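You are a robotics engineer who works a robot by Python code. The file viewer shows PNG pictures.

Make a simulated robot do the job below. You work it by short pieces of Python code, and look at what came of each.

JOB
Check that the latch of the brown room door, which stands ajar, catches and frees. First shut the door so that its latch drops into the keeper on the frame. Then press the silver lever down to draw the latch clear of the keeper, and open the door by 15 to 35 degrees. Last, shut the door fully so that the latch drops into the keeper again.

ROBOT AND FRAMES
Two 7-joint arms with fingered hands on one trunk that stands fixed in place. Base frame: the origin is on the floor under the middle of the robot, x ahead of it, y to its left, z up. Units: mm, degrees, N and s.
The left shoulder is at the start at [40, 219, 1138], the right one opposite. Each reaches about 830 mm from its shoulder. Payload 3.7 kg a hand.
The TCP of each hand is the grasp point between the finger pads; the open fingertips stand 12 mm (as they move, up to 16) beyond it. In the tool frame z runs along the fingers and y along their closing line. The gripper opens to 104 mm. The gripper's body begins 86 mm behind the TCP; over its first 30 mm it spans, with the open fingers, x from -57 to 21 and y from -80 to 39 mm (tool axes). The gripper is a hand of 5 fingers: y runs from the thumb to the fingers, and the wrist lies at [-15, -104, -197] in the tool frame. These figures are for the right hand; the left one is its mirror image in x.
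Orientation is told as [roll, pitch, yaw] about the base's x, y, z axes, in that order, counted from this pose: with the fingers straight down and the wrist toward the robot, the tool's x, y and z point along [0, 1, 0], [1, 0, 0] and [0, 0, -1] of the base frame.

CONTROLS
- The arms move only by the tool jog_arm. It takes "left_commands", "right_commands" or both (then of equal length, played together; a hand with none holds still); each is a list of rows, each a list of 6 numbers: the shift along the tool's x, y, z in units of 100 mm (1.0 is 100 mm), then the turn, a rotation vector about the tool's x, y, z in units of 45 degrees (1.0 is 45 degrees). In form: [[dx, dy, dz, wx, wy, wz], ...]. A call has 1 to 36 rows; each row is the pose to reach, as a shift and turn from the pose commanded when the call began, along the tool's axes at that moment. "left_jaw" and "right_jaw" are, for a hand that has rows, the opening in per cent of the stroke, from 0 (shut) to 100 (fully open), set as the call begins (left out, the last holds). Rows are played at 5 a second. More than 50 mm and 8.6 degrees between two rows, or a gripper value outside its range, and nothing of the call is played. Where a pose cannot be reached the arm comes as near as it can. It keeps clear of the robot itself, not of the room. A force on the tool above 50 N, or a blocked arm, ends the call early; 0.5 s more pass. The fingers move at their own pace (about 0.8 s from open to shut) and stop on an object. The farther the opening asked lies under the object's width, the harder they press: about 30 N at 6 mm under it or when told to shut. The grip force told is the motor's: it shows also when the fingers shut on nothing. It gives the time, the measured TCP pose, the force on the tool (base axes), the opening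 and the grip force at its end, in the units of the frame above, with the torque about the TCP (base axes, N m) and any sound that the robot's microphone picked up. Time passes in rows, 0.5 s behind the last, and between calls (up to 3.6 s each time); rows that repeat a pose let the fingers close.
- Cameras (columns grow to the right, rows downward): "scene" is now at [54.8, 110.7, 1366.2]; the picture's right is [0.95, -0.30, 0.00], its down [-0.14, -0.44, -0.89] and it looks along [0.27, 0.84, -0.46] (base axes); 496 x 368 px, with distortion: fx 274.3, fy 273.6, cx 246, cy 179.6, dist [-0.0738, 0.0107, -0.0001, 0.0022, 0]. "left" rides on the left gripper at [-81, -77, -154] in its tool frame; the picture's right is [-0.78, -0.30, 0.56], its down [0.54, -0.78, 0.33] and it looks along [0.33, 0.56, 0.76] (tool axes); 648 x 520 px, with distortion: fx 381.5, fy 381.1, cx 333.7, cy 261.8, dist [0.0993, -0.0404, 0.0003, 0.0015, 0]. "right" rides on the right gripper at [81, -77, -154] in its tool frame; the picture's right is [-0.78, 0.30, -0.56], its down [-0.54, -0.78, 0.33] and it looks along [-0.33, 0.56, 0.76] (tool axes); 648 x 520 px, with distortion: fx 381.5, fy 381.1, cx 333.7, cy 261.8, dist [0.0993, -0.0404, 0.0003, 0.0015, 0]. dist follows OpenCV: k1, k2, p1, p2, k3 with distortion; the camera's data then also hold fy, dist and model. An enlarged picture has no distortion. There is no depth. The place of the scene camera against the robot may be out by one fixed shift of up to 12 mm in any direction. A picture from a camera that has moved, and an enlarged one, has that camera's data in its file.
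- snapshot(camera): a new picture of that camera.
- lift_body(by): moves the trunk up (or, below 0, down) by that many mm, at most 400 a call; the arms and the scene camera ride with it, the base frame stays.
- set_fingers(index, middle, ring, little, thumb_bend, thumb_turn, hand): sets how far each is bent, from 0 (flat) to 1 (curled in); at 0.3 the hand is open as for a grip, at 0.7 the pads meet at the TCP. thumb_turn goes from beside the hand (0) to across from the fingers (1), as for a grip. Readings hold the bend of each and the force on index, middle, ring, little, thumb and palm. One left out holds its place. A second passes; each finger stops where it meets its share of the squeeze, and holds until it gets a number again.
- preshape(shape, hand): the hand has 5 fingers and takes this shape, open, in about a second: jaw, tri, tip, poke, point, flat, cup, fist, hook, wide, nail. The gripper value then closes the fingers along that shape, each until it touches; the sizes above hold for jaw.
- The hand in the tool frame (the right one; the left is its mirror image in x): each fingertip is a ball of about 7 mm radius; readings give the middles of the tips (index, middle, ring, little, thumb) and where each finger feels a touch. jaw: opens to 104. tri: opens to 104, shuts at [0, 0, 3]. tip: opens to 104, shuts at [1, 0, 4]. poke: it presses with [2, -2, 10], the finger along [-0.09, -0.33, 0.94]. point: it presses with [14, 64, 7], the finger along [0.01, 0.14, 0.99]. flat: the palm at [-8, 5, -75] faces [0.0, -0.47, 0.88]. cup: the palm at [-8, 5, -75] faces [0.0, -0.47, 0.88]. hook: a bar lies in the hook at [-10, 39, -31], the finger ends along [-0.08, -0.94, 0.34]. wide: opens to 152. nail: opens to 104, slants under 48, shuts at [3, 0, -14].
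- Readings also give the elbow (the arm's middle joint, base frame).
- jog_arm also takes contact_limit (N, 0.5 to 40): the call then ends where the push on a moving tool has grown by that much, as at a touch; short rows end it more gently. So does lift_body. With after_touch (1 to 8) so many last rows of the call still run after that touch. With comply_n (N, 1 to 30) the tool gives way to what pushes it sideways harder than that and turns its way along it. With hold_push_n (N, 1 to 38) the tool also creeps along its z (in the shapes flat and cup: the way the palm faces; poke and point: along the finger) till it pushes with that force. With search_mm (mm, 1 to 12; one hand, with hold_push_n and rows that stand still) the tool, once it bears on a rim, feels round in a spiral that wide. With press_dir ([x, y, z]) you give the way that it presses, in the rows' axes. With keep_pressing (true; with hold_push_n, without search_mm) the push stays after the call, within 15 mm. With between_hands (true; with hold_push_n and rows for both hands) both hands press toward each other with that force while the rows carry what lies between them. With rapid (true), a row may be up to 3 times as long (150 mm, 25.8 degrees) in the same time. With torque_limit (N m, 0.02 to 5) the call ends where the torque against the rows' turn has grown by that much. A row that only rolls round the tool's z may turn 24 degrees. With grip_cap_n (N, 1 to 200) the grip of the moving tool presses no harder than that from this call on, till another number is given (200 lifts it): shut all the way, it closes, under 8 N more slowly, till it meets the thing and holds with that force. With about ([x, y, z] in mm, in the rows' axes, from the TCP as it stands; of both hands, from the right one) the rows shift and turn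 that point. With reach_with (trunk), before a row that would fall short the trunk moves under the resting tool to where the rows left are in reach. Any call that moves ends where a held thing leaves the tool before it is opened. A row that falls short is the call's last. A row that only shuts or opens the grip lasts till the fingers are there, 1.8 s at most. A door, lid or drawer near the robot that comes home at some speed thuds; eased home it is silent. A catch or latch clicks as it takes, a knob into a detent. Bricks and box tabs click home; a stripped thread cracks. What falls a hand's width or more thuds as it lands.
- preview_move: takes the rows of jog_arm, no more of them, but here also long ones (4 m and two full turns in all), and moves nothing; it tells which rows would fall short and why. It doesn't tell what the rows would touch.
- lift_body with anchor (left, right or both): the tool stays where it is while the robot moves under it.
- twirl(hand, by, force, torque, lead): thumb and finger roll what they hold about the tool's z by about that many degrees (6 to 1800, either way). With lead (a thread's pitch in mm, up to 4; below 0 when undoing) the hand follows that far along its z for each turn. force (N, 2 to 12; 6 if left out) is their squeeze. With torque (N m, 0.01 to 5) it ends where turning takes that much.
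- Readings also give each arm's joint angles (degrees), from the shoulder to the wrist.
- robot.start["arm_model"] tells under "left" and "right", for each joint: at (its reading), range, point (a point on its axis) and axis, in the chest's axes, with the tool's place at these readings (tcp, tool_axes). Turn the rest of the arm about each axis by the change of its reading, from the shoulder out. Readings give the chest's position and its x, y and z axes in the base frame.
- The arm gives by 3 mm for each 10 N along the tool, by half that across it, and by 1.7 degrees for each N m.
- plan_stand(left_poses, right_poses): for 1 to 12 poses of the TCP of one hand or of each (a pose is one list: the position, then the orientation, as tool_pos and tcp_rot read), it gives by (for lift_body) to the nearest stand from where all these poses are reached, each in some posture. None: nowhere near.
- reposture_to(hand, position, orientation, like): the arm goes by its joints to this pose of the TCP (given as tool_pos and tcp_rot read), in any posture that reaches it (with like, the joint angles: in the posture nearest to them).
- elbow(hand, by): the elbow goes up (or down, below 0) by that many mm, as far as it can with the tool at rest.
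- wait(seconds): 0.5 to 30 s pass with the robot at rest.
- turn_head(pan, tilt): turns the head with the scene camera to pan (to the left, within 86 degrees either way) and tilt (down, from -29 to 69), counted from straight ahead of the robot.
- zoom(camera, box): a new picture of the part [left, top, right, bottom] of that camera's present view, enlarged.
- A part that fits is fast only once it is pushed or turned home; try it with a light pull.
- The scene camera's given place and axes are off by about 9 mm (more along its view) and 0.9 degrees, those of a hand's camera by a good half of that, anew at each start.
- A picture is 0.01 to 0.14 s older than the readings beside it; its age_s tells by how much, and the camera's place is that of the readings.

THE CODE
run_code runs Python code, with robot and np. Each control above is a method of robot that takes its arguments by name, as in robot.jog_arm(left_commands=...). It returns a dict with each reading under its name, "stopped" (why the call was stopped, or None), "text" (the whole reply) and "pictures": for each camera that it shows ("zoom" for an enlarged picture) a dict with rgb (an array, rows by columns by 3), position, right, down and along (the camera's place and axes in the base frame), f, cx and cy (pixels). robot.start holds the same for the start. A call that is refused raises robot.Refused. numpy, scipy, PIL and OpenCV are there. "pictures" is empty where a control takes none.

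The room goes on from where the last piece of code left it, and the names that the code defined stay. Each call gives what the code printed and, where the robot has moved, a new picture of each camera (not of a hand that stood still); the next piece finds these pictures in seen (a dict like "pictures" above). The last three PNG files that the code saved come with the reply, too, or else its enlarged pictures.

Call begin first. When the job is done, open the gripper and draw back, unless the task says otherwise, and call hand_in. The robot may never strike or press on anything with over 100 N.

Request:
begin()

```text
The code runs in /workdir/runs/start0.
time: 0.0
left_tool_pos: [305.6, 357.0, 1146.2]
left_tcp_rot: [0.0, 0.0, 0.0]
left_wrist_force: [-0.3, 0.2, 0.0]
left_ft_torque: [-0.03, -0.01, -0.04]
left_gripper_width: 103.6
left_grasp_force: 0.0
left_shape: jaw
left_bend: [0.3, 0.3, 0.3, 0.3, 0.3, 0.97]
left_finger forces: [0.0, 0.0, 0.0, 0.0, 0.1, 0.1]
left_fingertips: [[-5.5, 58.8, 3.4], [10.0, 59.3, 3.3], [27.4, 59.7, 0.2], [43.0, 57.6, -19.4], [0.2, -59.3, 1.7]]
left_joint angles: [50.7, 96.7, -2.2, 128.6, 102.3, -94.9, 38.2]
left_elbow: [22.8, 534.6, 1177.8]
right_tool_pos: [359.6, 31.4, 1174.0]
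right_tcp_rot: [0.1, 0.0, -0.1]
right_wrist_force: [-1.3, -0.1, 0.0]
right_ft_torque: [-0.01, 0.0, 0.03]
right_gripper_width: 103.8
right_grasp_force: 0.1
right_shape: jaw
right_bend: [0.3, 0.3, 0.3, 0.3, 0.3, 0.97]
right_finger forces: [0.1, 0.1, 0.0, 0.1, 0.1, 0.0]
right_fingertips: [[6.5, 57.8, 2.7], [-10.4, 58.2, 4.1], [-27.8, 58.8, 0.2], [-43.7, 57.3, -19.2], [-0.1, -59.0, 2.4]]
right_joint angles: [135.9, 14.6, -88.4, 107.5, -80.6, 91.1, -86.8]
right_elbow: [257.9, -278.6, 1362.2]
trunk travel left (down, up): [-375.0, 96.0]
chest position: [1.6, 3.2, 1136.6]
chest axes: [[1.0, 0.0, -0.0005], [0.0, 1.0, -0.0019], [0.0005, 0.0019, 1.0]]
head pan, tilt: [72.4, 27.6]
at 0 s; pictures: scene, right, left
```

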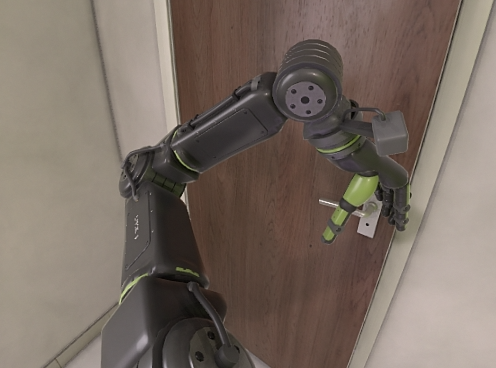

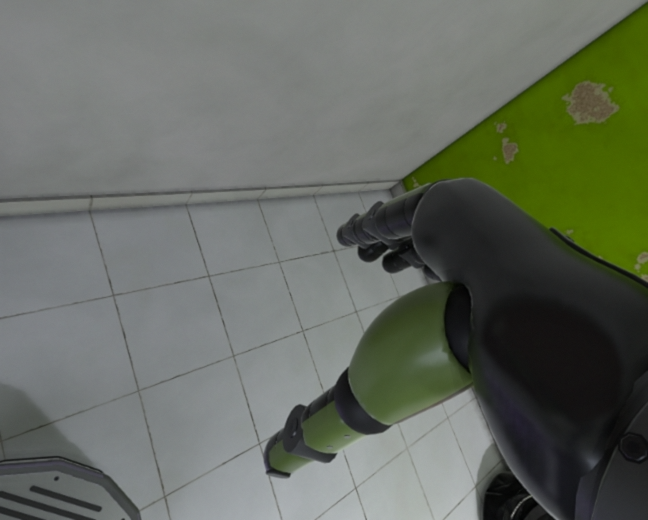

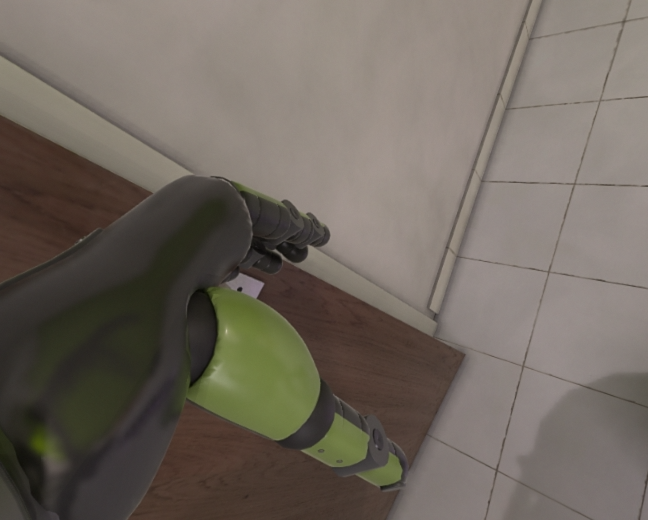

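```python
import json
s=robot.start
for k,v in s.items():
    if k not in('pictures','text'): print(k, v)
for c,p in s['pictures'].items():
    print(c,{k:v for k,v in p.items() if k!='rgb'})
r=robot.zoom(camera='scene',box=[280,150,440,270])
print(r['text'])
```

```text
stopped None
time 0.0
left_tool_pos [305.6, 357.0, 1146.2]
left_tcp_rot [0.0, 0.0, 0.0]
left_wrist_force [-0.3, 0.2, 0.0]
left_ft_torque [-0.03, -0.01, -0.04]
left_gripper_width 103.6
left_grasp_force 0.0
left_shape jaw
left_bend [0.3, 0.3, 0.3, 0.3, 0.3, 0.97]
left_finger forces [0.0, 0.0, 0.0, 0.0, 0.1, 0.1]
left_fingertips [[-5.5, 58.8, 3.4], [10.0, 59.3, 3.3], [27.4, 59.7, 0.2], [43.0, 57.6, -19.4], [0.2, -59.3, 1.7]]
left_joint angles [50.7, 96.7, -2.2, 128.6, 102.3, -94.9, 38.2]
left_elbow [22.8, 534.6, 1177.8]
right_tool_pos [359.6, 31.4, 1174.0]
right_tcp_rot [0.1, 0.0, -0.1]
right_wrist_force [-1.3, -0.1, 0.0]
right_ft_torque [-0.01, 0.0, 0.03]
right_gripper_width 103.8
right_grasp_force 0.1
right_shape jaw
right_bend [0.3, 0.3, 0.3, 0.3, 0.3, 0.97]
right_finger forces [0.1, 0.1, 0.0, 0.1, 0.1, 0.0]
right_fingertips [[6.5, 57.8, 2.7], [-10.4, 58.2, 4.1], [-27.8, 58.8, 0.2], [-43.7, 57.3, -19.2], [-0.1, -59.0, 2.4]]
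right_joint angles [135.9, 14.6, -88.4, 107.5, -80.6, 91.1, -86.8]
right_elbow [257.9, -278.6, 1362.2]
trunk travel left (down, up) [-375.0, 96.0]
chest position [1.6, 3.2, 1136.6]
chest axes [[1.0, 0.0, -0.0005], [0.0, 1.0, -0.0019], [0.0005, 0.0019, 1.0]]
head pan, tilt [72.4, 27.6]
arm_model {'left': {'at': [50.67, 96.68, -2.19, 128.63, 102.3, -94.88, 38.18], 'range': [[-66.0, 170.0], [-23.0, 147.0], [-147.0, 147.0], [2.0, 144.0], [-164.0, 164.0], [-115.0, 115.0], [-172.0, 172.0]], 'point': [[39.5, 148.5, 0.9], [39.5, 217.0, 1.0], [30.9, 311.5, 8.2], [24.2, 532.1, 40.0], [84.8, 489.7, 100.9], [199.0, 366.8, 208.0], [232.1, 366.9, 164.1]], 'axis': [[0.0, -1.0, -0.0019], [0.6335, -0.0015, 0.7738], [0.0899, -0.9931, -0.0755], [0.7437, 0.1174, -0.6581], [-0.5736, 0.6176, -0.5381], [-0.4938, -0.7849, -0.3744], [-0.6023, -0.0018, 0.7982]], 'slides': [False, False, False, False, False, False, False], 'tcp': [303.6, 352.2, 10.8], 'tool_axes': [[0.0005, 1.0, 0.0026], [1.0, -0.0005, 0.0007], [0.0007, 0.0026, -1.0]]}, 'right': {'at': [135.88, 14.59, -88.35, 107.48, -80.61, 91.07, -86.78], 'range': [[-66.0, 170.0], [-23.0, 147.0], [-147.0, 147.0], [2.0, 144.0], [-164.0, 164.0], [-115.0, 115.0], [-172.0, 172.0]], 'point': [[39.5, -152.8, 0.3], [39.5, -221.3, 0.2], [103.5, -245.4, 66.3], [256.1, -282.3, 224.6], [264.8, -187.8, 237.6], [253.9, 11.0, 234.6], [287.0, 11.1, 190.7]], 'axis': [[0.0, -1.0, -0.0019], [0.7183, 0.0013, -0.6958], [0.6733, -0.2533, 0.6946], [-0.723, -0.0292, 0.6902], [-0.0548, 0.9984, -0.0152], [-0.7974, -0.0529, -0.6011], [0.6019, 0.0022, -0.7986]], 'slides': [False, False, False, False, False, False, False], 'tcp': [358.3, 26.6, 37.4], 'tool_axes': [[0.0012, 1.0, 0.0037], [1.0, -0.0012, 0.0001], [0.0001, 0.0037, -1.0]]}}
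scene {'position': array([  54.8,  110.7, 1366.2]), 'right': array([ 9.534e-01, -3.018e-01,  1.000e-04]), 'down': array([-0.14  , -0.4426, -0.8857]), 'along': array([ 0.2673,  0.8444, -0.4643]), 'f': 274.3, 'cx': 246.0, 'cy': 179.6, 'fy': 273.6, 'dist': array([-0.0738,  0.0107, -0.0001,  0.0022,  0.    ]), 'model': 'radial', 'age_s': 0.024}
right {'position': array([ 282.8,  111.5, 1329. ]), 'right': array([ 0.2948, -0.7758,  0.5579]), 'down': array([-0.7781, -0.5338, -0.3312]), 'along': array([ 0.5547, -0.3364, -0.761 ]), 'f': 381.5, 'cx': 333.7, 'cy': 261.8, 'fy': 381.1, 'dist': array([ 0.0993, -0.0404,  0.0003,  0.0015,  0.    ]), 'model': 'radial', 'age_s': 0.042}
left {'position': array([ 228. ,  275.2, 1300.3]), 'right': array([-0.2954, -0.7767, -0.5563]), 'down': array([-0.777 ,  0.5342, -0.3329]), 'along': array([ 0.5558,  0.3339, -0.7613]), 'f': 381.5, 'cx': 333.7, 'cy': 261.8, 'fy': 381.1, 'dist': array([ 0.0993, -0.0404,  0.0003,  0.0015,  0.    ]), 'model': 'radial', 'age_s': 0.043}
2.94 times; it has an f, cx and cy of its own
at 0 s; pictures: 002_zoom.png
```

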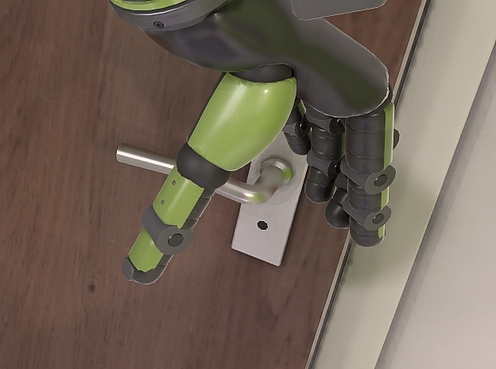

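```python
import cv2
from PIL import Image
from scipy.spatial.transform import Rotation as Rot
np.set_printoptions(precision=3,suppress=True,linewidth=160)
def ray(p,u,v):
    fy=p.get('fy',p['f'])
    K=np.array([[p['f'],0,p['cx']],[0,fy,p['cy']],[0,0,1.]])
    d=p.get('dist',None)
    if d is not None:
        xy=cv2.undistortPoints(np.array([[[u,v]]],float),K,np.array(d,float))[0,0]
    else: xy=np.array([(u-p['cx'])/p['f'],(v-p['cy'])/fy])
    w=xy[0]*np.array(p['right'])+xy[1]*np.array(p['down'])+np.array(p['along'])
    return np.array(p['position'],float),w/np.linalg.norm(w)
def onplane(p,u,v,n,d):
    o,w=ray(p,u,v); n=np.array(n,float); t=(d-o@n)/(w@n); return o+t*w
def floor(p,u,v,z=0): return onplane(p,u,v,[0,0,1],z)
def proj(p,X):
    X=np.atleast_2d(np.array(X,float))-np.array(p['position'])
    c=np.stack([X@p['right'],X@p['down'],X@p['along']],1)
    fy=p.get('fy',p['f'])
    K=np.array([[p['f'],0,p['cx']],[0,fy,p['cy']],[0,0,1.]])
    d=np.array(p.get('dist',np.zeros(5)),float)
    return cv2.projectPoints(c,np.zeros(3),np.zeros(3),K,d)[0][:,0]
def tri(rs):
    A=np.zeros((3,3));b=np.zeros(3)
    for o,w in rs:
        M=np.eye(3)-np.outer(w,w);A+=M;b+=M@o
    X=np.linalg.solve(A,b)
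    return X,[round(float(np.linalg.norm(np.cross(X-o,w))),1) for o,w in rs]
P0=robot.start['pictures']
L=P0['left'];S=P0['scene']
for uv in [(465,353),(428,434),(388,518),(436,334),(432,312),(540,0)]:
    print(uv,floor(L,*uv))
for uv in [(240,345),(270,367),(50,367),(115,310)]:
    print(uv,floor(S,*uv))
R=P0['right']
for uv in [(0,215),(390,188)]: print(floor(R,*uv))
r=robot.turn_head(pan=72,tilt=5); 
r=robot.snapshot(camera='scene'); Image.fromarray(r['pictures']['scene']['rgb']).resize((992,736)).save('a.png'); SA=r['pictures']['scene']
r=robot.turn_head(pan=40,tilt=35); 
r=robot.snapshot(camera='scene'); Image.fromarray(r['pictures']['scene']['rgb']).resize((992,736)).save('b.png'); SB=r['pictures']['scene']
r=robot.turn_head(pan=72,tilt=50); 
r=robot.snapshot(camera='scene'); Image.fromarray(r['pictures']['scene']['rgb']).resize((992,736)).save('c.png'); SC=r['pictures']['scene']
```

```text
(465, 353) [573.476 524.311   0.   ]
(428, 434) [404.648 752.225   0.   ]
(388, 518) [242.353 984.032   0.   ]
(436, 334) [672.391 580.6     0.   ]
(432, 312) [748.421 557.212   0.   ]
(540, 0) [1658.33  -374.799    0.   ]
(240, 345) [267.561 886.742   0.   ]
(270, 367) [371.42  739.942   0.   ]
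(50, 367) [-646.392 1026.596    0.   ]
(115, 310) [-362.035 1284.823    0.   ]
[729.685 530.607   0.   ]
[1897.417 -638.624    0.   ]
at 4 s; pictures: scene, a.png, b.png, c.png
```

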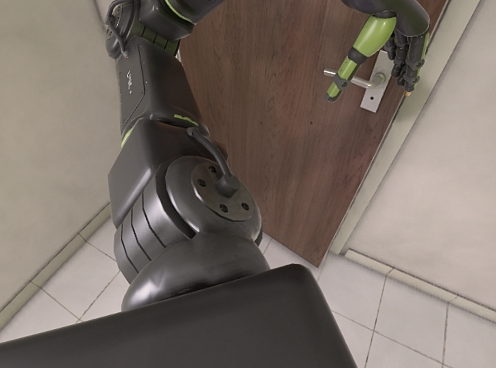

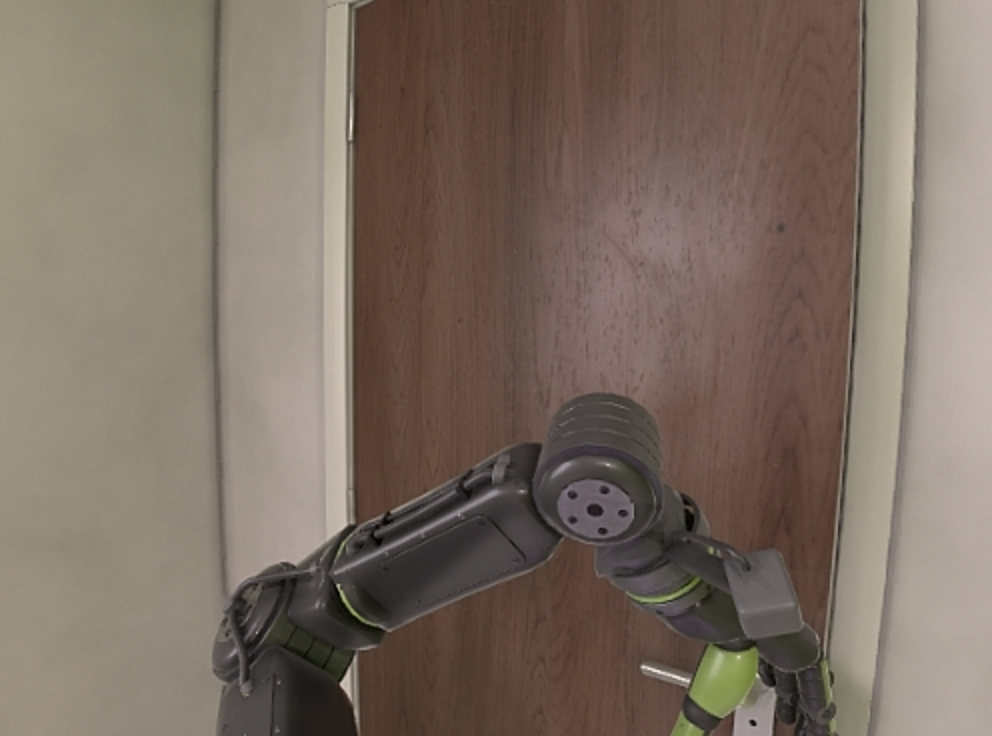

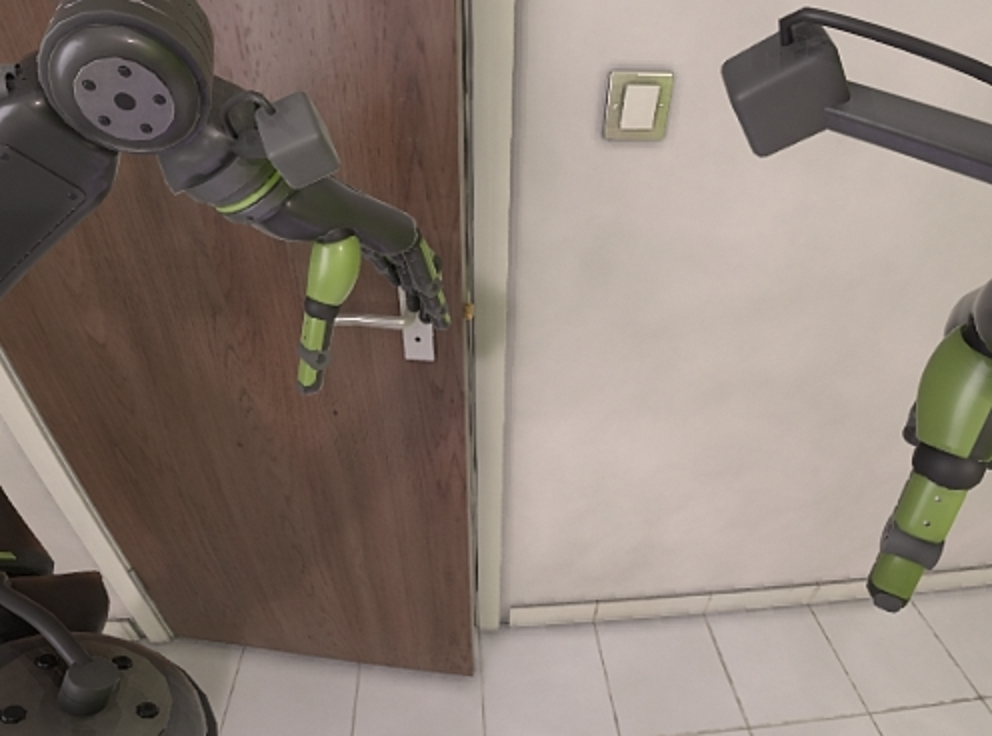

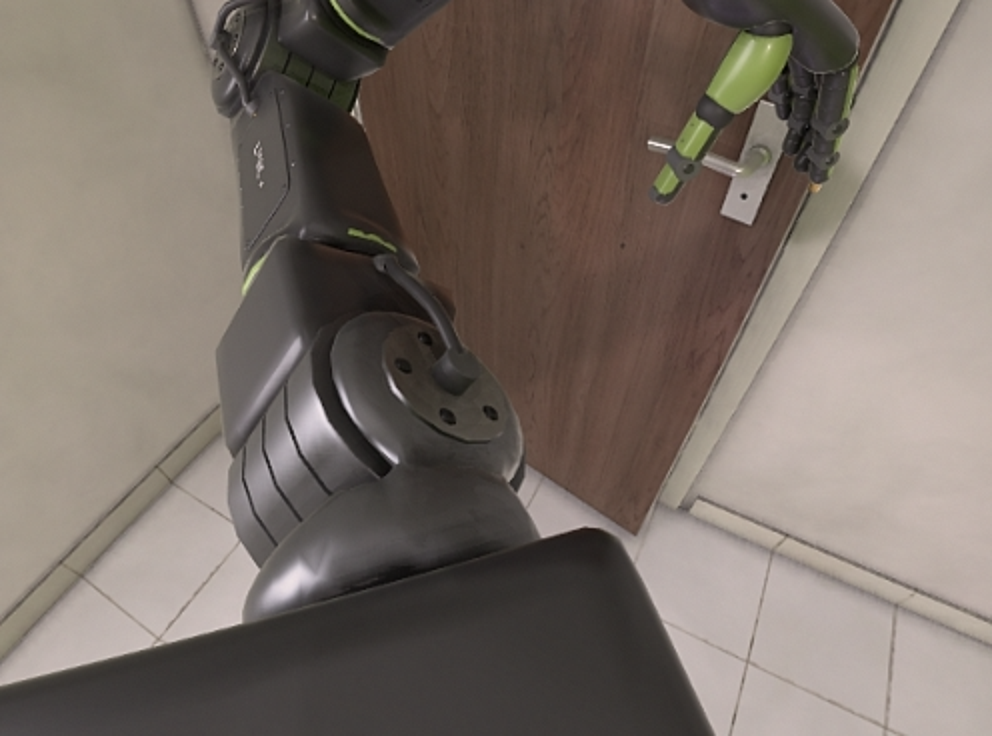

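```python
r=robot.turn_head(pan=45,tilt=45)
def Z(cam,box,name=None):
    p=robot.zoom(camera=cam,box=box)['pictures']['zoom']
    if name: Image.fromarray(p['rgb']).save(name)
    return p
sp=robot.snapshot(camera='scene')['pictures']['scene']
print(proj(sp,[[573,524,0],[60,1220,0],[672,580,0]]))
for uv in [(472,674),(175,637),(480,630),(497,630),(510,626),(990,584)]:
    print(uv,floor(SB,uv[0]/2,uv[1]/2))
z1=Z('scene',[60,225,180,315],'a.png')
z2=Z('scene',[200,225,320,315],'b.png')
z3=Z('scene',[170,60,290,150],'c.png')
```

```text
[[250.196 270.848]
 [ 98.398 247.088]
 [255.567 252.186]]
(472, 674) [545.221 505.541   0.   ]
(175, 637) [ 108.614 1137.277    0.   ]
(480, 630) [641.757 563.838   0.   ]
(497, 630) [669.738 530.806   0.   ]
(510, 626) [699.531 512.237   0.   ]
(990, 584) [1639.662 -474.247    0.   ]
at 5 s; pictures: scene, a.png, b.png, c.png
```

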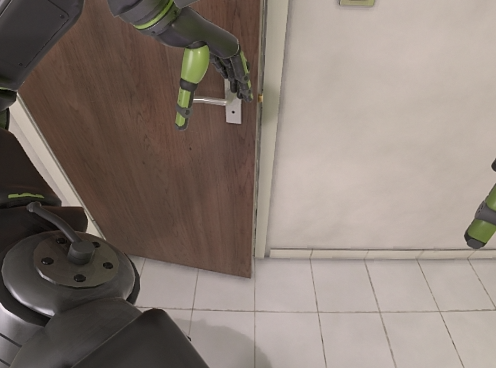

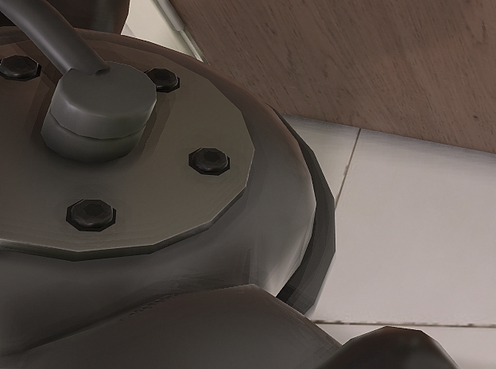

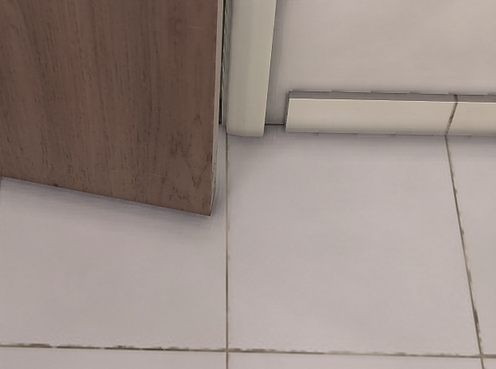

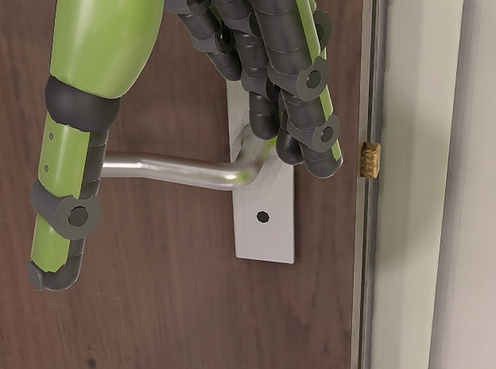

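```python
R0=np.array([[0,1,0],[1,0,0],[0,0,-1.]]).T
def Rof(rpy): return Rot.from_euler('xyz',rpy,degrees=True).as_matrix()@R0
def rpyof(R): return Rot.from_matrix(R@R0.T).as_euler('xyz',degrees=True)
a=floor(z2,211,215,8); b=floor(z2,0,177,8); c=floor(z1,495,153,8); d_=floor(z1,285,113,8)
print(a,b,c,d_)
print('frame',floor(z2,228,135),floor(z2,263,136),floor(z2,286,132),floor(z2,495,136))
dd=(a-d_); dd/=np.linalg.norm(dd); print(np.degrees(np.arctan2(dd[1],dd[0])))
nn=np.array([dd[1],-dd[0],0]); print(nn)
for uv,off in [((263,216),8),((236,257),8),((293,263),8),((235,178),55),((105,163),55),((370,160),-20)]:
    print(uv,onplane(z3,*uv,nn,a@nn+off))
st=robot.wait(seconds=0.5); print(st['text'])
```

```text
[543.294 490.201   8.   ] [385.778 719.398   8.   ] [333.119 802.321   8.   ] [ 157.968 1062.937    8.   ]
frame [641.996 554.55    0.   ] [674.276 520.3     0.   ] [700.615 502.384   0.   ] [895.361 299.955   0.   ]
-56.06809712574628
[-0.83  -0.558  0.   ]
(263, 216) [504.517 533.505 959.981]
(236, 257) [493.595 549.739 926.68 ]
(293, 263) [515.281 517.507 926.979]
(235, 178) [ 463.26   510.63  1012.312]
(105, 163) [ 419.321  575.94  1013.457]
(370, 160) [563.457 496.059 991.077]
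time: 5.8
left_tool_pos: [306.0, 356.9, 1146.1]
left_tcp_rot: [0.0, 0.0, 0.0]
left_wrist_force: [0.6, 0.9, 0.8]
left_mean force: [0.01, 0.09, -0.12]
left_ft_torque: [0.0, -0.03, -0.02]
left_gripper_width: 103.6
left_grasp_force: 0.0
left_shape: jaw
left_bend: [0.3, 0.3, 0.3, 0.3, 0.3, 0.97]
left_finger forces: [0.1, 0.1, 0.0, 0.1, 0.0, 0.0]
left_fingertips: [[-5.5, 58.8, 3.4], [10.0, 59.3, 3.3], [27.4, 59.7, 0.2], [43.0, 57.6, -19.4], [0.2, -59.3, 1.7]]
left_joint angles: [50.4, 96.5, -2.0, 128.6, 102.2, -94.9, 38.2]
left_elbow: [22.8, 534.6, 1177.8]
right_tool_pos: [359.9, 31.6, 1174.2]
right_tcp_rot: [0.0, 0.1, -0.1]
right_wrist_force: [-0.1, 0.2, 0.0]
right_mean force: [-0.32, 0.1, -0.47]
right_ft_torque: [0.0, 0.03, -0.01]
right_gripper_width: 103.8
right_grasp_force: 0.1
right_shape: jaw
right_bend: [0.3, 0.3, 0.3, 0.3, 0.3, 0.97]
right_finger forces: [0.0, 0.1, 0.2, 0.1, 0.0, 0.0]
right_fingertips: [[6.5, 57.8, 2.7], [-10.4, 58.2, 4.1], [-27.8, 58.8, 0.2], [-43.7, 57.3, -19.2], [-0.1, -59.0, 2.4]]
right_joint angles: [135.9, 14.5, -88.4, 107.3, -80.6, 91.1, -86.9]
right_elbow: [256.2, -278.4, 1361.9]
trunk travel left (down, up): [-375.0, 96.0]
chest position: [1.6, 3.1, 1136.6]
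chest axes: [[1.0, 0.0, -0.0005], [0.0, 1.0, -0.0019], [0.0005, 0.0019, 1.0]]
head pan, tilt: [45.1, 45.0]
at 6 s; pictures: scene
```

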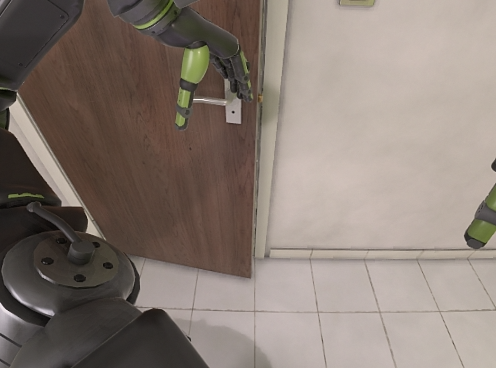

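```python
UP=np.array([0,0,1.])
last={'r':st}
def cur():
    r=last['r']; return np.array(r['left_tool_pos'],float),Rof(r['left_tcp_rot'])
def rows_from(poses,base=None):
    p0,Rb=base if base is not None else cur()
    return [list(map(float,np.r_[Rb.T@(p-p0)/100, Rot.from_matrix(Rb.T@R).as_rotvec(degrees=True)/45])) for p,R in poses]
def interp(p1,R1,step=30,ang=6,base=None,n=None):
    p0,Rb=base if base is not None else cur()
    rv=Rot.from_matrix(Rb.T@R1).as_rotvec()
    if n is None: n=max(1,int(np.ceil(max(np.linalg.norm(p1-p0)/step,np.degrees(np.linalg.norm(rv))/ang))))
    return [(p0+(p1-p0)*i/n,Rb@Rot.from_rotvec(rv*i/n).as_matrix()) for i in range(1,n+1)]
def show(r):
    keys=['time','stopped','left_tool_pos','left_tcp_rot','left_wrist_force','left_mean force','left_ft_torque','left_gripper_width','left_grasp_force','left_bend','left_finger forces','left_joint angles','left_elbow']
    print(' | '.join(f"{k.replace('left_','')}={r[k]}" for k in keys if k in r))
    known=('left_','right_','time','trunk travel','chest','head pan','at ')
    for ln in r['text'].split('\n'):
        if not ln.startswith(known) or 'touch' in ln: print('   >>',ln)
def jog(poses,base=None,**kw):
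    r=robot.jog_arm(left_commands=rows_from(poses,base),**kw); last['r']=r; show(r); return r
def go(p,R,step=30,ang=6,**kw):
    return jog(interp(np.array(p,float),R,step,ang),**kw)
def dn(adeg):
    a=np.radians(adeg); d=np.array([np.cos(a),np.sin(a),0]); return d,np.array([d[1],-d[0],0])
def Rdoor(adeg,p,roll=0):
    d,n=dn(adeg); p=np.radians(p)
    z=-n*np.cos(p)-UP*np.sin(p); y=UP*np.cos(p)-n*np.sin(p); x=np.cross(y,z)
    R=np.stack([x,y,z],1)
    return Rot.from_rotvec(n*np.radians(roll)).as_matrix()@R
H=np.array([100,1150,0.])
def doorpt(adeg,s,out,z):
    d,n=dn(adeg); return H+d*s+n*out+UP*z
Rv=Rdoor(-56,35); pv=np.array([370,450,1120.])
print(rpyof(Rv))
print(robot.preview_move(left_commands=rows_from(interp(pv,Rv)))['text'])
for pit in (0,20,35,50):
    poses=[list(map(float,np.r_[doorpt(a,650,55,1010-(45 if ro else 0)),rpyof(Rdoor(a,pit,ro))])) for a,ro in [(-46,0),(-46,35),(-50,35),(-56,0),(-66,0),(-70,0)]]
    print(pit,robot.plan_stand(left_poses=poses)['text'])
```

```text
[ -0. -55.  34.]
left hand would fall short: row 6, 7, 8, 9, 10, 11 (row 6: joint 4 at its end (1 is at the shoulder); short by 9.0 mm and 6.0 degrees; the last pose is in reach with the trunk moved by -150.0 mm; with reach_with the robot looks for a place from which the rows are in reach)
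left fingertips at the last pose, as now bent (base frame): [[401.0, 463.0, 1167.0], [393.0, 478.0, 1167.0], [381.0, 491.0, 1171.0], [359.0, 493.0, 1179.0], [342.0, 430.0, 1072.0]]
solution.py:74: UserWarning: Gimbal lock detected. Setting third angle to zero since it is not possible to uniquely determine all angles.
0 by: -100.0
20 by: 0.0
35 by: 0.0
50 by: 0.0
at 6 s; pictures: scene
```

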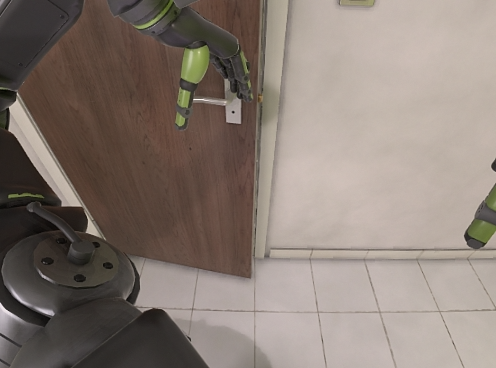

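```python
AM=robot.start['arm_model']['left']
def fk(q,chest):
    T=np.eye(4); pts=[]
    for i in range(7):
        ax=np.array(AM['axis'][i]);ax=ax/np.linalg.norm(ax);pt=np.array(AM['point'][i])
        pts.append((T@np.r_[pt,1])[:3]+chest)
        Rm=Rot.from_rotvec(ax*np.radians(q[i]-AM['at'][i])).as_matrix()
        M=np.eye(4);M[:3,:3]=Rm;M[:3,3]=pt-Rm@pt;T=T@M
    return (T@np.r_[AM['tcp'],1])[:3]+chest, T[:3,:3]@np.array(AM['tool_axes']).T, np.array(pts)
from scipy.optimize import least_squares
RG=np.array(AM['range'])
def ik(p,R,chest,q0):
    def f(q):
        pp,RR,_=fk(q,chest)
        return np.r_[pp-p,Rot.from_matrix(RR@R.T).as_rotvec(degrees=True)*3,(q-q0)*0.01]
    s=least_squares(f,np.clip(q0,RG[:,0]+1,RG[:,1]-1),bounds=(RG[:,0],RG[:,1]))
    return s.x,np.linalg.norm(s.fun[:6])
q0=np.array(AM['at'])
for dz in (0,80):
  ch=np.array([1.6,3.1,1136.6+dz])
  for pit in (20,35,50):
    q=q0
    print('dz',dz,'pit',pit)
    for a,ro,out in [(-56,0,130),(-46,0,55),(-46,35,55),(-56,0,55),(-68,0,55)]:
        q,e=ik(doorpt(a,660,out,1010-(45 if ro else 0)),Rdoor(a,pit,ro),ch,q)
        print('  ',a,ro,q.round(0),round(e,1),fk(q,ch)[2][3].round(0))
```

```text
dz 0 pit 20
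   -56 0 [  7. 108. -64. 132. -49. -98. 143.] 0.0 [  40.  527. 1219.]
   -46 0 [ 29.  82. -52.  95. -40. -67. 123.] 0.0 [  81.  532. 1092.]
   -46 35 [ 24.  73. -48.  89. -39. -75. 154.] 0.0 [  97.  520. 1047.]
   -56 0 [ 16. 102. -61. 119. -46. -82. 141.] 0.0 [  38.  534. 1187.]
   -68 0 [   8.  116.  -85.  133.  -69. -102.  160.] 0.0 [  26.  513. 1259.]
dz 0 pit 35
   -56 0 [ 32. 116. -76. 138. -35. -74. 136.] 0.0 [ -19.  515. 1241.]
   -46 0 [ 47.  87. -64. 100. -18. -59. 111.] 0.0 [  71.  536. 1122.]
   -46 35 [ 40.  85. -66.  95. -25. -61. 156.] 0.0 [  78.  534. 1107.]
   -56 0 [ 34. 108. -68. 124. -29. -63. 132.] 0.0 [   3.  528. 1209.]
   -68 0 [ 31. 129. -93. 139. -64. -70. 159.] 0.0 [ -53.  480. 1294.]
dz 0 pit 50
   -56 0 [ 66. 119. -86. 139.  -4. -53. 105.] 0.0 [ -82.  507. 1195.]
   -46 0 [ 72.  88. -80.  98.   9. -54.  90.] 0.0 [  71.  537. 1133.]
   -46 35 [ 66.  91. -88.  95. -10. -41. 146.] 0.0 [  55.  538. 1133.]
   -56 0 [ 56. 109. -74. 124.   0. -48. 105.] 0.0 [ -27.  526. 1191.]
   -68 0 [ 75. 139. -97. 141. -18. -24. 109.] 0.0 [-177.  444. 1193.]
dz 80 pit 20
   -56 0 [  -5.   94.  -58.  121.  -56. -100.  142.] 0.0 [  52.  538. 1220.]
   -46 0 [ 22.  73. -51.  85. -50. -69. 130.] 0.0 [  94.  518. 1121.]
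   -46 35 [ 19.  62. -45.  77. -49. -72. 161.] 0.0 [ 106.  495. 1072.]
   -56 0 [  6.  89. -58. 109. -54. -85. 143.] 0.0 [  54.  537. 1200.]
   -68 0 [  -6.  101.  -76.  122.  -71. -107.  157.] 0.0 [  50.  535. 1257.]
dz 80 pit 35
   -56 0 [  6. 104. -65. 129. -42. -86. 143.] 0.0 [  43.  532. 1277.]
   -46 0 [ 29.  80. -55.  93. -28. -60. 120.] 0.0 [  86.  530. 1162.]
   -46 35 [ 21.  74. -52.  85. -36. -60. 161.] 0.0 [  89.  522. 1129.]
   -56 0 [ 13.  99. -61. 116. -38. -72. 140.] 0.0 [  44.  536. 1250.]
   -68 0 [  4. 112. -83. 130. -64. -90. 159.] 0.0 [  37.  522. 1317.]
dz 80 pit 50
   -56 0 [ 32. 111. -77. 133. -25. -64. 132.] 0.0 [  -4.  524. 1300.]
   -46 0 [ 48.  84. -67.  94.  -3. -52. 104.] 0.0 [  84.  534. 1190.]
   -46 35 [ 37.  84. -69.  87. -25. -43. 161.] 0.0 [  79.  533. 1180.]
   -56 0 [ 30. 104. -67. 119. -18. -54. 126.] 0.0 [  19.  533. 1272.]
   -68 0 [ 29. 122. -92. 135. -56. -59. 155.] 0.0 [ -33.  498. 1352.]
at 6 s; pictures: none, as the robot has not moved
```

```python
r=robot.lift_body(by=70,anchor='left'); last['r']=r; show(r); print(r['chest position'])
Rv=Rdoor(-56,38); pv=np.array([368,450,1060.])
pr=robot.preview_move(left_commands=rows_from(interp(pv,Rv)))['text']; print(pr)
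if 'fall short' not in pr:
    r=go(pv,Rv)
    robot.turn_head(pan=50,tilt=38)
```

```text
time=7.5 | stopped=None | tool_pos=[305.7, 357.0, 1145.8] | tcp_rot=[0.0, 0.1, 0.0] | wrist_force=[-0.9, -0.3, -0.3] | ft_torque=[-0.02, -0.01, 0.01] | gripper_width=103.7 | grasp_force=0.0 | bend=[0.3, 0.3, 0.3, 0.3, 0.3, 0.97] | finger forces=[0.0, 0.0, 0.0, 0.0, 0.0, 0.0] | joint angles=[62.9, 109.7, -32.7, 137.5, 98.4, -73.5, 36.5] | elbow=[-39.4, 521.2, 1262.6]
[0.9, 2.2, 1205.7]
left hand would fall short: row 3, 4, 5, 6, 7, 8, 9, 10, 11 (row 3: joint 4 at its end (1 is at the shoulder); short by 12.0 mm and 5.0 degrees; the last pose is in reach with the trunk moved by -250.0 mm; with reach_with the robot looks for a place from which the rows are in reach)
left fingertips at the last pose, as now bent (base frame): [[402.0, 464.0, 1106.0], [393.0, 479.0, 1106.0], [382.0, 492.0, 1109.0], [359.0, 495.0, 1118.0], [338.0, 429.0, 1014.0]]
at 8 s; pictures: scene, right
```

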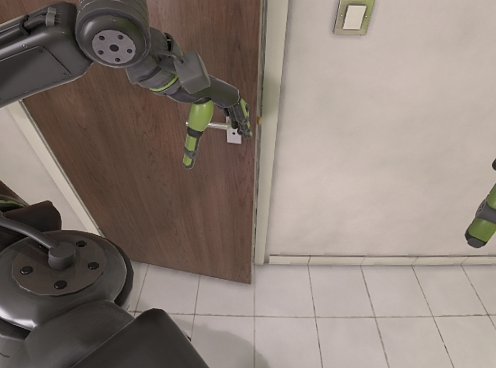

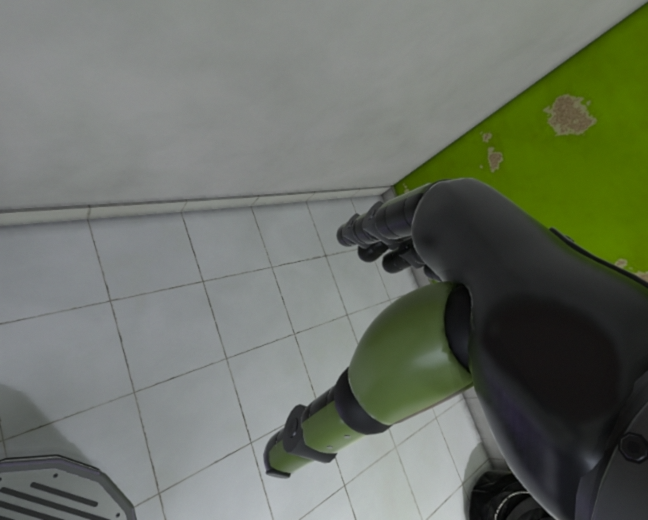

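```python
def clear(poses,adeg=-56,ref=np.array([543,490,0.])):
    d,n=dn(adeg)
    return [round(float((p-ref)@n)) for p,R in poses]
p0,Rc=cur()
w1=(np.array([375,370,1060.]),Rdoor(-75,75))
w2=(np.array([405,415,1020.]),Rdoor(-56,35))
poses=interp(*w1)+interp(*w2,base=w1)
ch=np.array(r['chest position']); q=np.array(r['left_joint angles'])
for p,R in poses:
    q,e=ik(p,R,ch,q); print(p.round(),q.round(),round(e,1))
print(clear(poses))
pr=robot.preview_move(left_commands=rows_from(poses))['text']; print(pr)
```

```text
[ 323.  360. 1124.] [ 62. 111. -39. 140.  88. -67.  43.] 0.0
[ 340.  364. 1103.] [ 60. 109. -44. 143.  75. -63.  53.] 0.0
[ 358.  367. 1081.] [ 58. 107. -50. 144.  61. -61.  63.] 0.8
[ 375.  370. 1060.] [ 54. 104. -53. 144.  47. -61.  73.] 2.8
[ 379.  376. 1055.] [ 46. 105. -51. 144.  38. -59.  80.] 10.4
[ 382.  381. 1050.] [ 36. 106. -47. 144.  27. -58.  90.] 16.9
[ 386.  387. 1045.] [ 22. 107. -41. 144.  13. -59. 102.] 21.5
[ 390.  392. 1040.] [  6. 107. -34. 144.  -2. -66. 114.] 22.8
[ 394.  398. 1035.] [ -1. 100. -32. 144. -14. -78. 114.] 18.5
[ 398.  404. 1030.] [ -3.  92. -33. 144. -23. -86. 110.] 8.6
[ 401.  409. 1025.] [ -4.  86. -34. 143. -30. -90. 108.] 0.0
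[ 405.  415. 1020.] [ -4.  80. -36. 140. -39. -92. 106.] 0.0
[255, 239, 223, 206, 200, 194, 188, 181, 175, 169, 163, 156]
left hand would fall short: row 3, 4, 5, 6, 7, 8, 9, 10, 11, 12 (row 3: joint 4 at its end (1 is at the shoulder); short by 9.0 mm and 2.0 degrees; another posture of the arm reaches the last pose; with reach_with the robot looks for a place from which the rows are in reach)
left fingertips at the last pose, as now bent (base frame): [[437.0, 428.0, 1068.0], [429.0, 443.0, 1068.0], [417.0, 455.0, 1071.0], [394.0, 458.0, 1079.0], [377.0, 395.0, 972.0]]
at 8 s; pictures: scene
```

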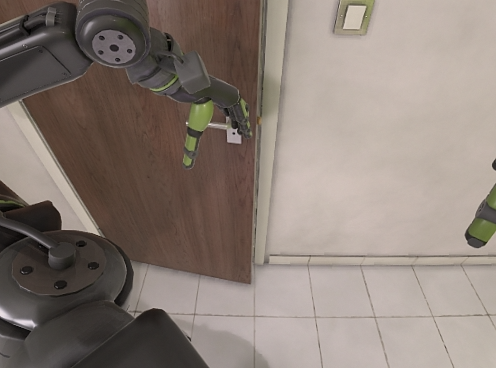

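```python
w1=(np.array([375,400,1030.]),Rdoor(-75,85))
w2=(np.array([390,430,950.]),Rdoor(-60,55))
w3=(np.array([390,440,965.]),Rdoor(-56,35))
poses=interp(*w1)+interp(*w2,base=w1)+interp(*w3,base=w2)
q=np.array(r['left_joint angles'])
for p,R in poses:
    q,e=ik(p,R,ch,q); print(p.round(),q.round(),round(e,1))
print(clear(poses))
pr=robot.preview_move(left_commands=rows_from(poses))['text']; print(pr)
if 'fall short' not in pr:
    r=jog(poses,contact_limit=None) if False else jog(poses)
    robot.turn_head(pan=50,tilt=42)
```

```text
[ 320.  366. 1123.] [ 61. 110. -39. 138.  91. -68.  40.] 0.0
[ 333.  374. 1099.] [ 59. 110. -43. 138.  83. -64.  45.] 0.0
[ 347.  383. 1076.] [ 57. 108. -48. 138.  75. -62.  50.] 0.0
[ 361.  391. 1053.] [ 55. 106. -51. 137.  66. -60.  56.] 0.0
[ 375.  400. 1030.] [ 53. 103. -55. 135.  58. -59.  62.] 0.0
[ 378.  405. 1017.] [ 52. 104. -60. 138.  44. -57.  72.] 0.0
[ 380.  410. 1003.] [ 51. 103. -66. 140.  30. -57.  83.] 0.0
[382. 415. 990.] [ 50. 102. -72. 141.  15. -59.  93.] 0.0
[385. 420. 977.] [ 47.  99. -77. 141.   2. -64. 103.] 0.0
[388. 425. 963.] [ 45.  96. -81. 139. -10. -70. 110.] 0.0
[390. 430. 950.] [ 42.  92. -84. 137. -20. -76. 116.] 0.0
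[390. 432. 954.] [ 40.  90. -86. 136. -26. -81. 119.] 0.0
[390. 435. 958.] [ 38.  88. -87. 135. -33. -86. 120.] 0.0
[390. 438. 961.] [ 37.  86. -89. 134. -38. -91. 122.] 0.0
[390. 440. 965.] [ 36.  84. -90. 132. -44. -96. 123.] 0.0
[255, 239, 222, 206, 190, 185, 180, 175, 170, 165, 160, 159, 158, 156, 155]
every row is in reach
left fingertips at the last pose, as now bent (base frame): [[422.0, 453.0, 1013.0], [414.0, 468.0, 1013.0], [402.0, 480.0, 1016.0], [379.0, 483.0, 1024.0], [363.0, 420.0, 917.0]]
time=11.7 | stopped=None | tool_pos=[390.2, 438.3, 967.3] | tcp_rot=[0.1, -54.9, 33.7] | wrist_force=[0.5, 1.1, 0.0] | ft_torque=[0.0, 0.01, 0.0] | gripper_width=103.7 | grasp_force=0.1 | bend=[0.3, 0.3, 0.3, 0.3, 0.3, 0.97] | finger forces=[0.1, 0.1, 0.1, 0.0, 0.0, 0.1] | joint angles=[33.9, 84.0, -87.2, 132.6, -43.9, -96.0, 121.7] | elbow=[71.0, 533.8, 1158.6]
   >> left joints allow a turn about the tool's z of: [150.0, -30.0]
at 13 s; pictures: scene, left
```

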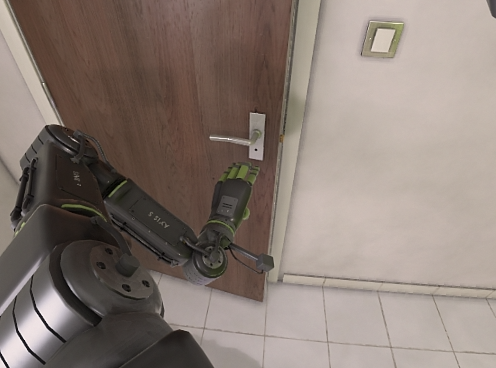

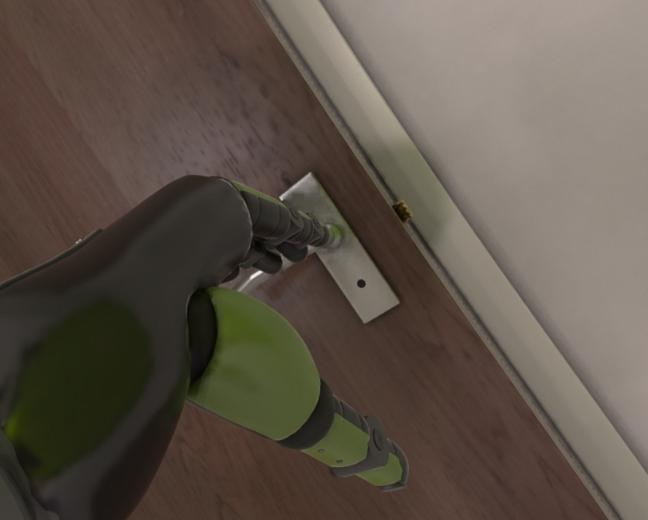

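```python
zs1=Z('scene',[195,95,305,177],'a.png')
zl1=Z('left',[225,150,450,330],'b.png')
r=go([385,435,880],Rdoor(-56,40))
LA=robot.snapshot(camera='left')['pictures']['left']
```

```text
time=13.8 | stopped=None | tool_pos=[384.3, 434.9, 878.9] | tcp_rot=[-0.2, -50.4, 34.3] | wrist_force=[-0.3, 0.6, 0.6] | ft_torque=[-0.02, 0.0, -0.02] | gripper_width=103.7 | grasp_force=0.0 | bend=[0.3, 0.3, 0.3, 0.3, 0.3, 0.97] | finger forces=[0.0, 0.1, 0.1, 0.1, 0.1, 0.1] | joint angles=[30.5, 74.3, -92.3, 120.3, -44.9, -96.3, 128.8] | elbow=[92.8, 517.7, 1117.9]
   >> left joints allow a turn about the tool's z of: [100.0, -300.0]
at 14 s; pictures: scene, left, a.png, b.png
```

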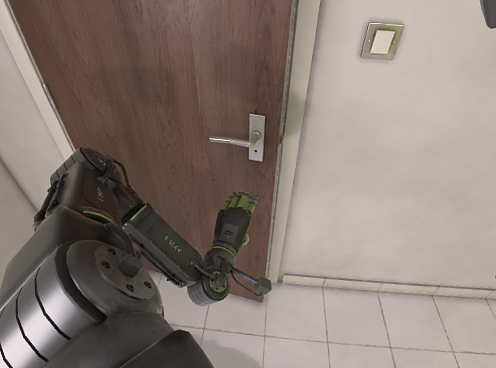

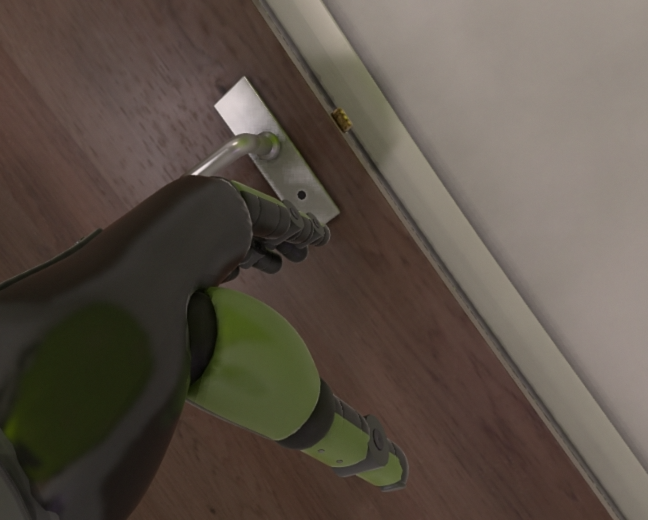

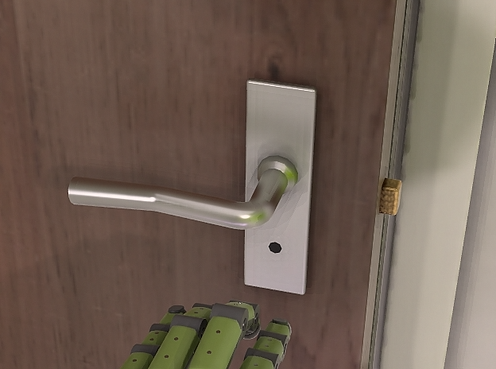

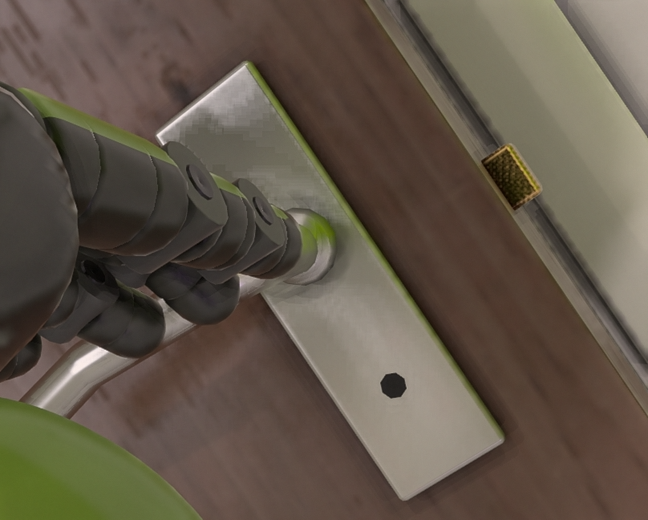

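```python
zl2=Z('left',[170,60,395,240],'a.png')
r=go([372,470,850],Rdoor(-56,58))
LB=robot.snapshot(camera='left')['pictures']['left']
Image.fromarray(LB['rgb']).save('b.png')
```

```text
time=15.0 | stopped=None | tool_pos=[372.9, 470.4, 850.8] | tcp_rot=[-0.4, -31.6, 34.3] | wrist_force=[-0.4, -0.4, 0.4] | ft_torque=[0.02, 0.0, 0.01] | gripper_width=103.7 | grasp_force=0.1 | bend=[0.3, 0.3, 0.3, 0.3, 0.3, 0.97] | finger forces=[0.0, 0.0, 0.1, 0.0, 0.0, 0.0] | joint angles=[33.1, 84.8, -89.3, 121.9, -27.2, -74.5, 129.3] | elbow=[65.0, 529.8, 1171.3]
   >> left joints allow a turn about the tool's z of: [70.0, -100.0]
at 15 s; pictures: scene, left, a.png, b.png
```

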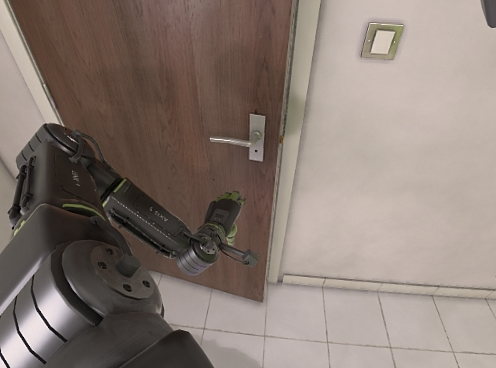

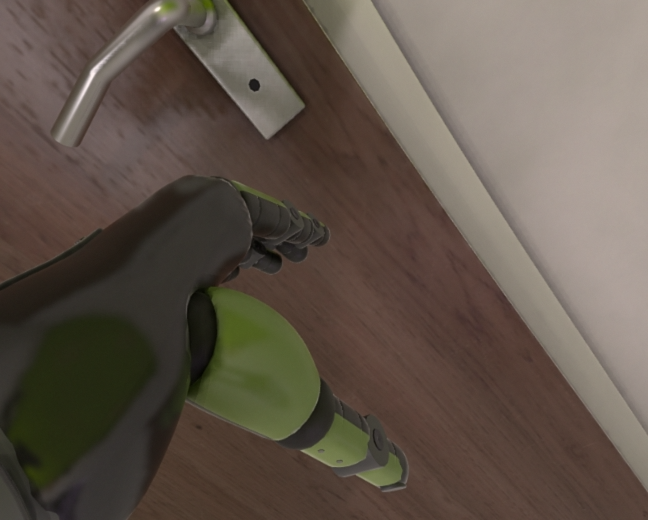

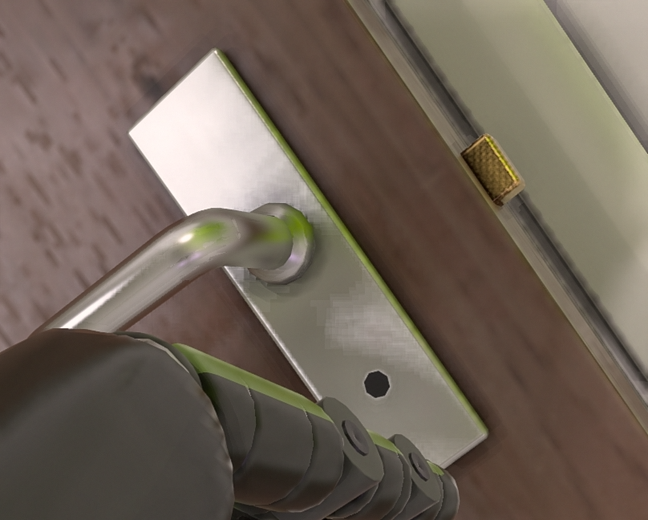

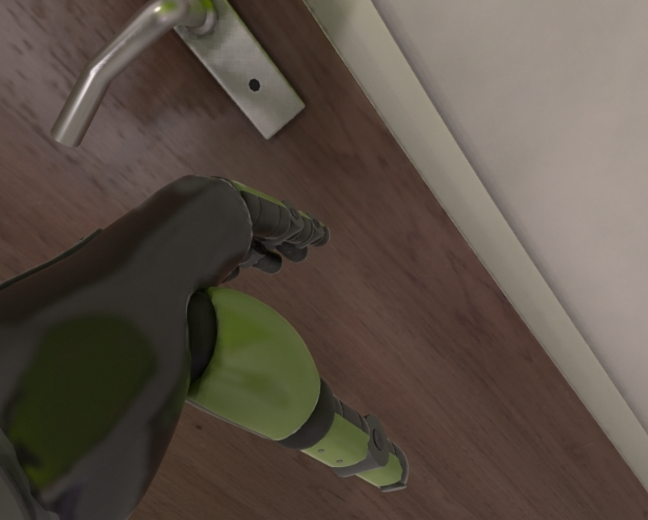

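```python
feat={
'key':[(zs1,275,247),(zl1,393,385),(zl2,376,384),(LB,254,85)],
'TL':[(zs1,248,81),(zl1,157,135),(zl2,129,133)],
'TR':[(zs1,315,91),(zl1,246,62),(zl2,215,49)],
'BR':[(zs1,304,294),(zl1,503,439),(zl2,487,433),(LB,304,106)],
'BL':[(zs1,245,284),(zl1,403,500),(LB,267,139)],
'latch':[(zs1,391,197),(zl1,513,176),(zl2,494,170)],
'rose':[(zs1,277,173),(zl2,277,243),(LB,199,18)],
'tip':[(zs1,70,191),(LB,65,140)],
'bend':[(zs1,160,200),(LB,98,74)],
'elb':[(zs1,255,213),(zl2,205,238),(LB,165,10)],
}
F={}
d,n=dn(-56)
for k,v in feat.items():
    X,e=tri([ray(*a) for a in v]); F[k]=X
    s2=''
    if len(v)>2:
        X2,e2=tri([ray(*a) for a in v[1:]]); s2=f'{X2.round(1)} {e2}'
    print(k,X.round(1),e,'s,out',round((X-H)@d,1),round((X-H)@n,1),'| hand only',s2)
```

```text
key [497.4 534.5 965.7] [5.3, 4.0, 3.3, 3.0] s,out 732.5 14.8 | hand only [516.2 559.8 967.3] [0.3, 0.8, 0.5]
TL [ 492.1  553.5 1071.4] [3.9, 2.9, 3.5] s,out 713.8 8.4 | hand only [ 506.2  576.6 1080.3] [0.4, 0.4]
TR [ 513.   522.4 1071.3] [5.2, 3.6, 3.9] s,out 751.3 8.6 | hand only [ 529.9  545.4 1081.1] [0.3, 0.3]
BR [507.1 517.9 934.8] [6.2, 4.5, 3.5, 3.7] s,out 751.7 15.9 | hand only [529.8 545.2 933.3] [0.1, 0.6, 0.5]
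BL [483.8 544.2 937.2] [3.7, 2.7, 3.7] s,out 716.9 20.6 | hand only [503.9 573.4 934. ] [0.1, 0.1]
latch [554.6 497.1 997.5] [6.9, 4.8, 4.7] s,out 795.5 -11.8 | hand only [ 577.7  521.5 1001.9] [0.4, 0.4]
rose [ 501.   538.5 1014.2] [5.2, 1.6, 3.7] s,out 731.2 9.5 | hand only [ 509.3  552.2 1018.2] [0.9, 0.9]
tip [ 402.4  601.7 1011.5] [0.0, 0.0] s,out 623.7 55.9 | hand only 
bend [ 428.   553.  1018.5] [2.9, 2.9] s,out 678.3 61.9 | hand only 
elb [ 462.8  513.9 1015.3] [4.9, 1.6, 3.6] s,out 730.3 54.9 | hand only [ 478.9  538.6 1024.1] [0.3, 0.3]
at 15 s; pictures: none, as the robot has not moved
```

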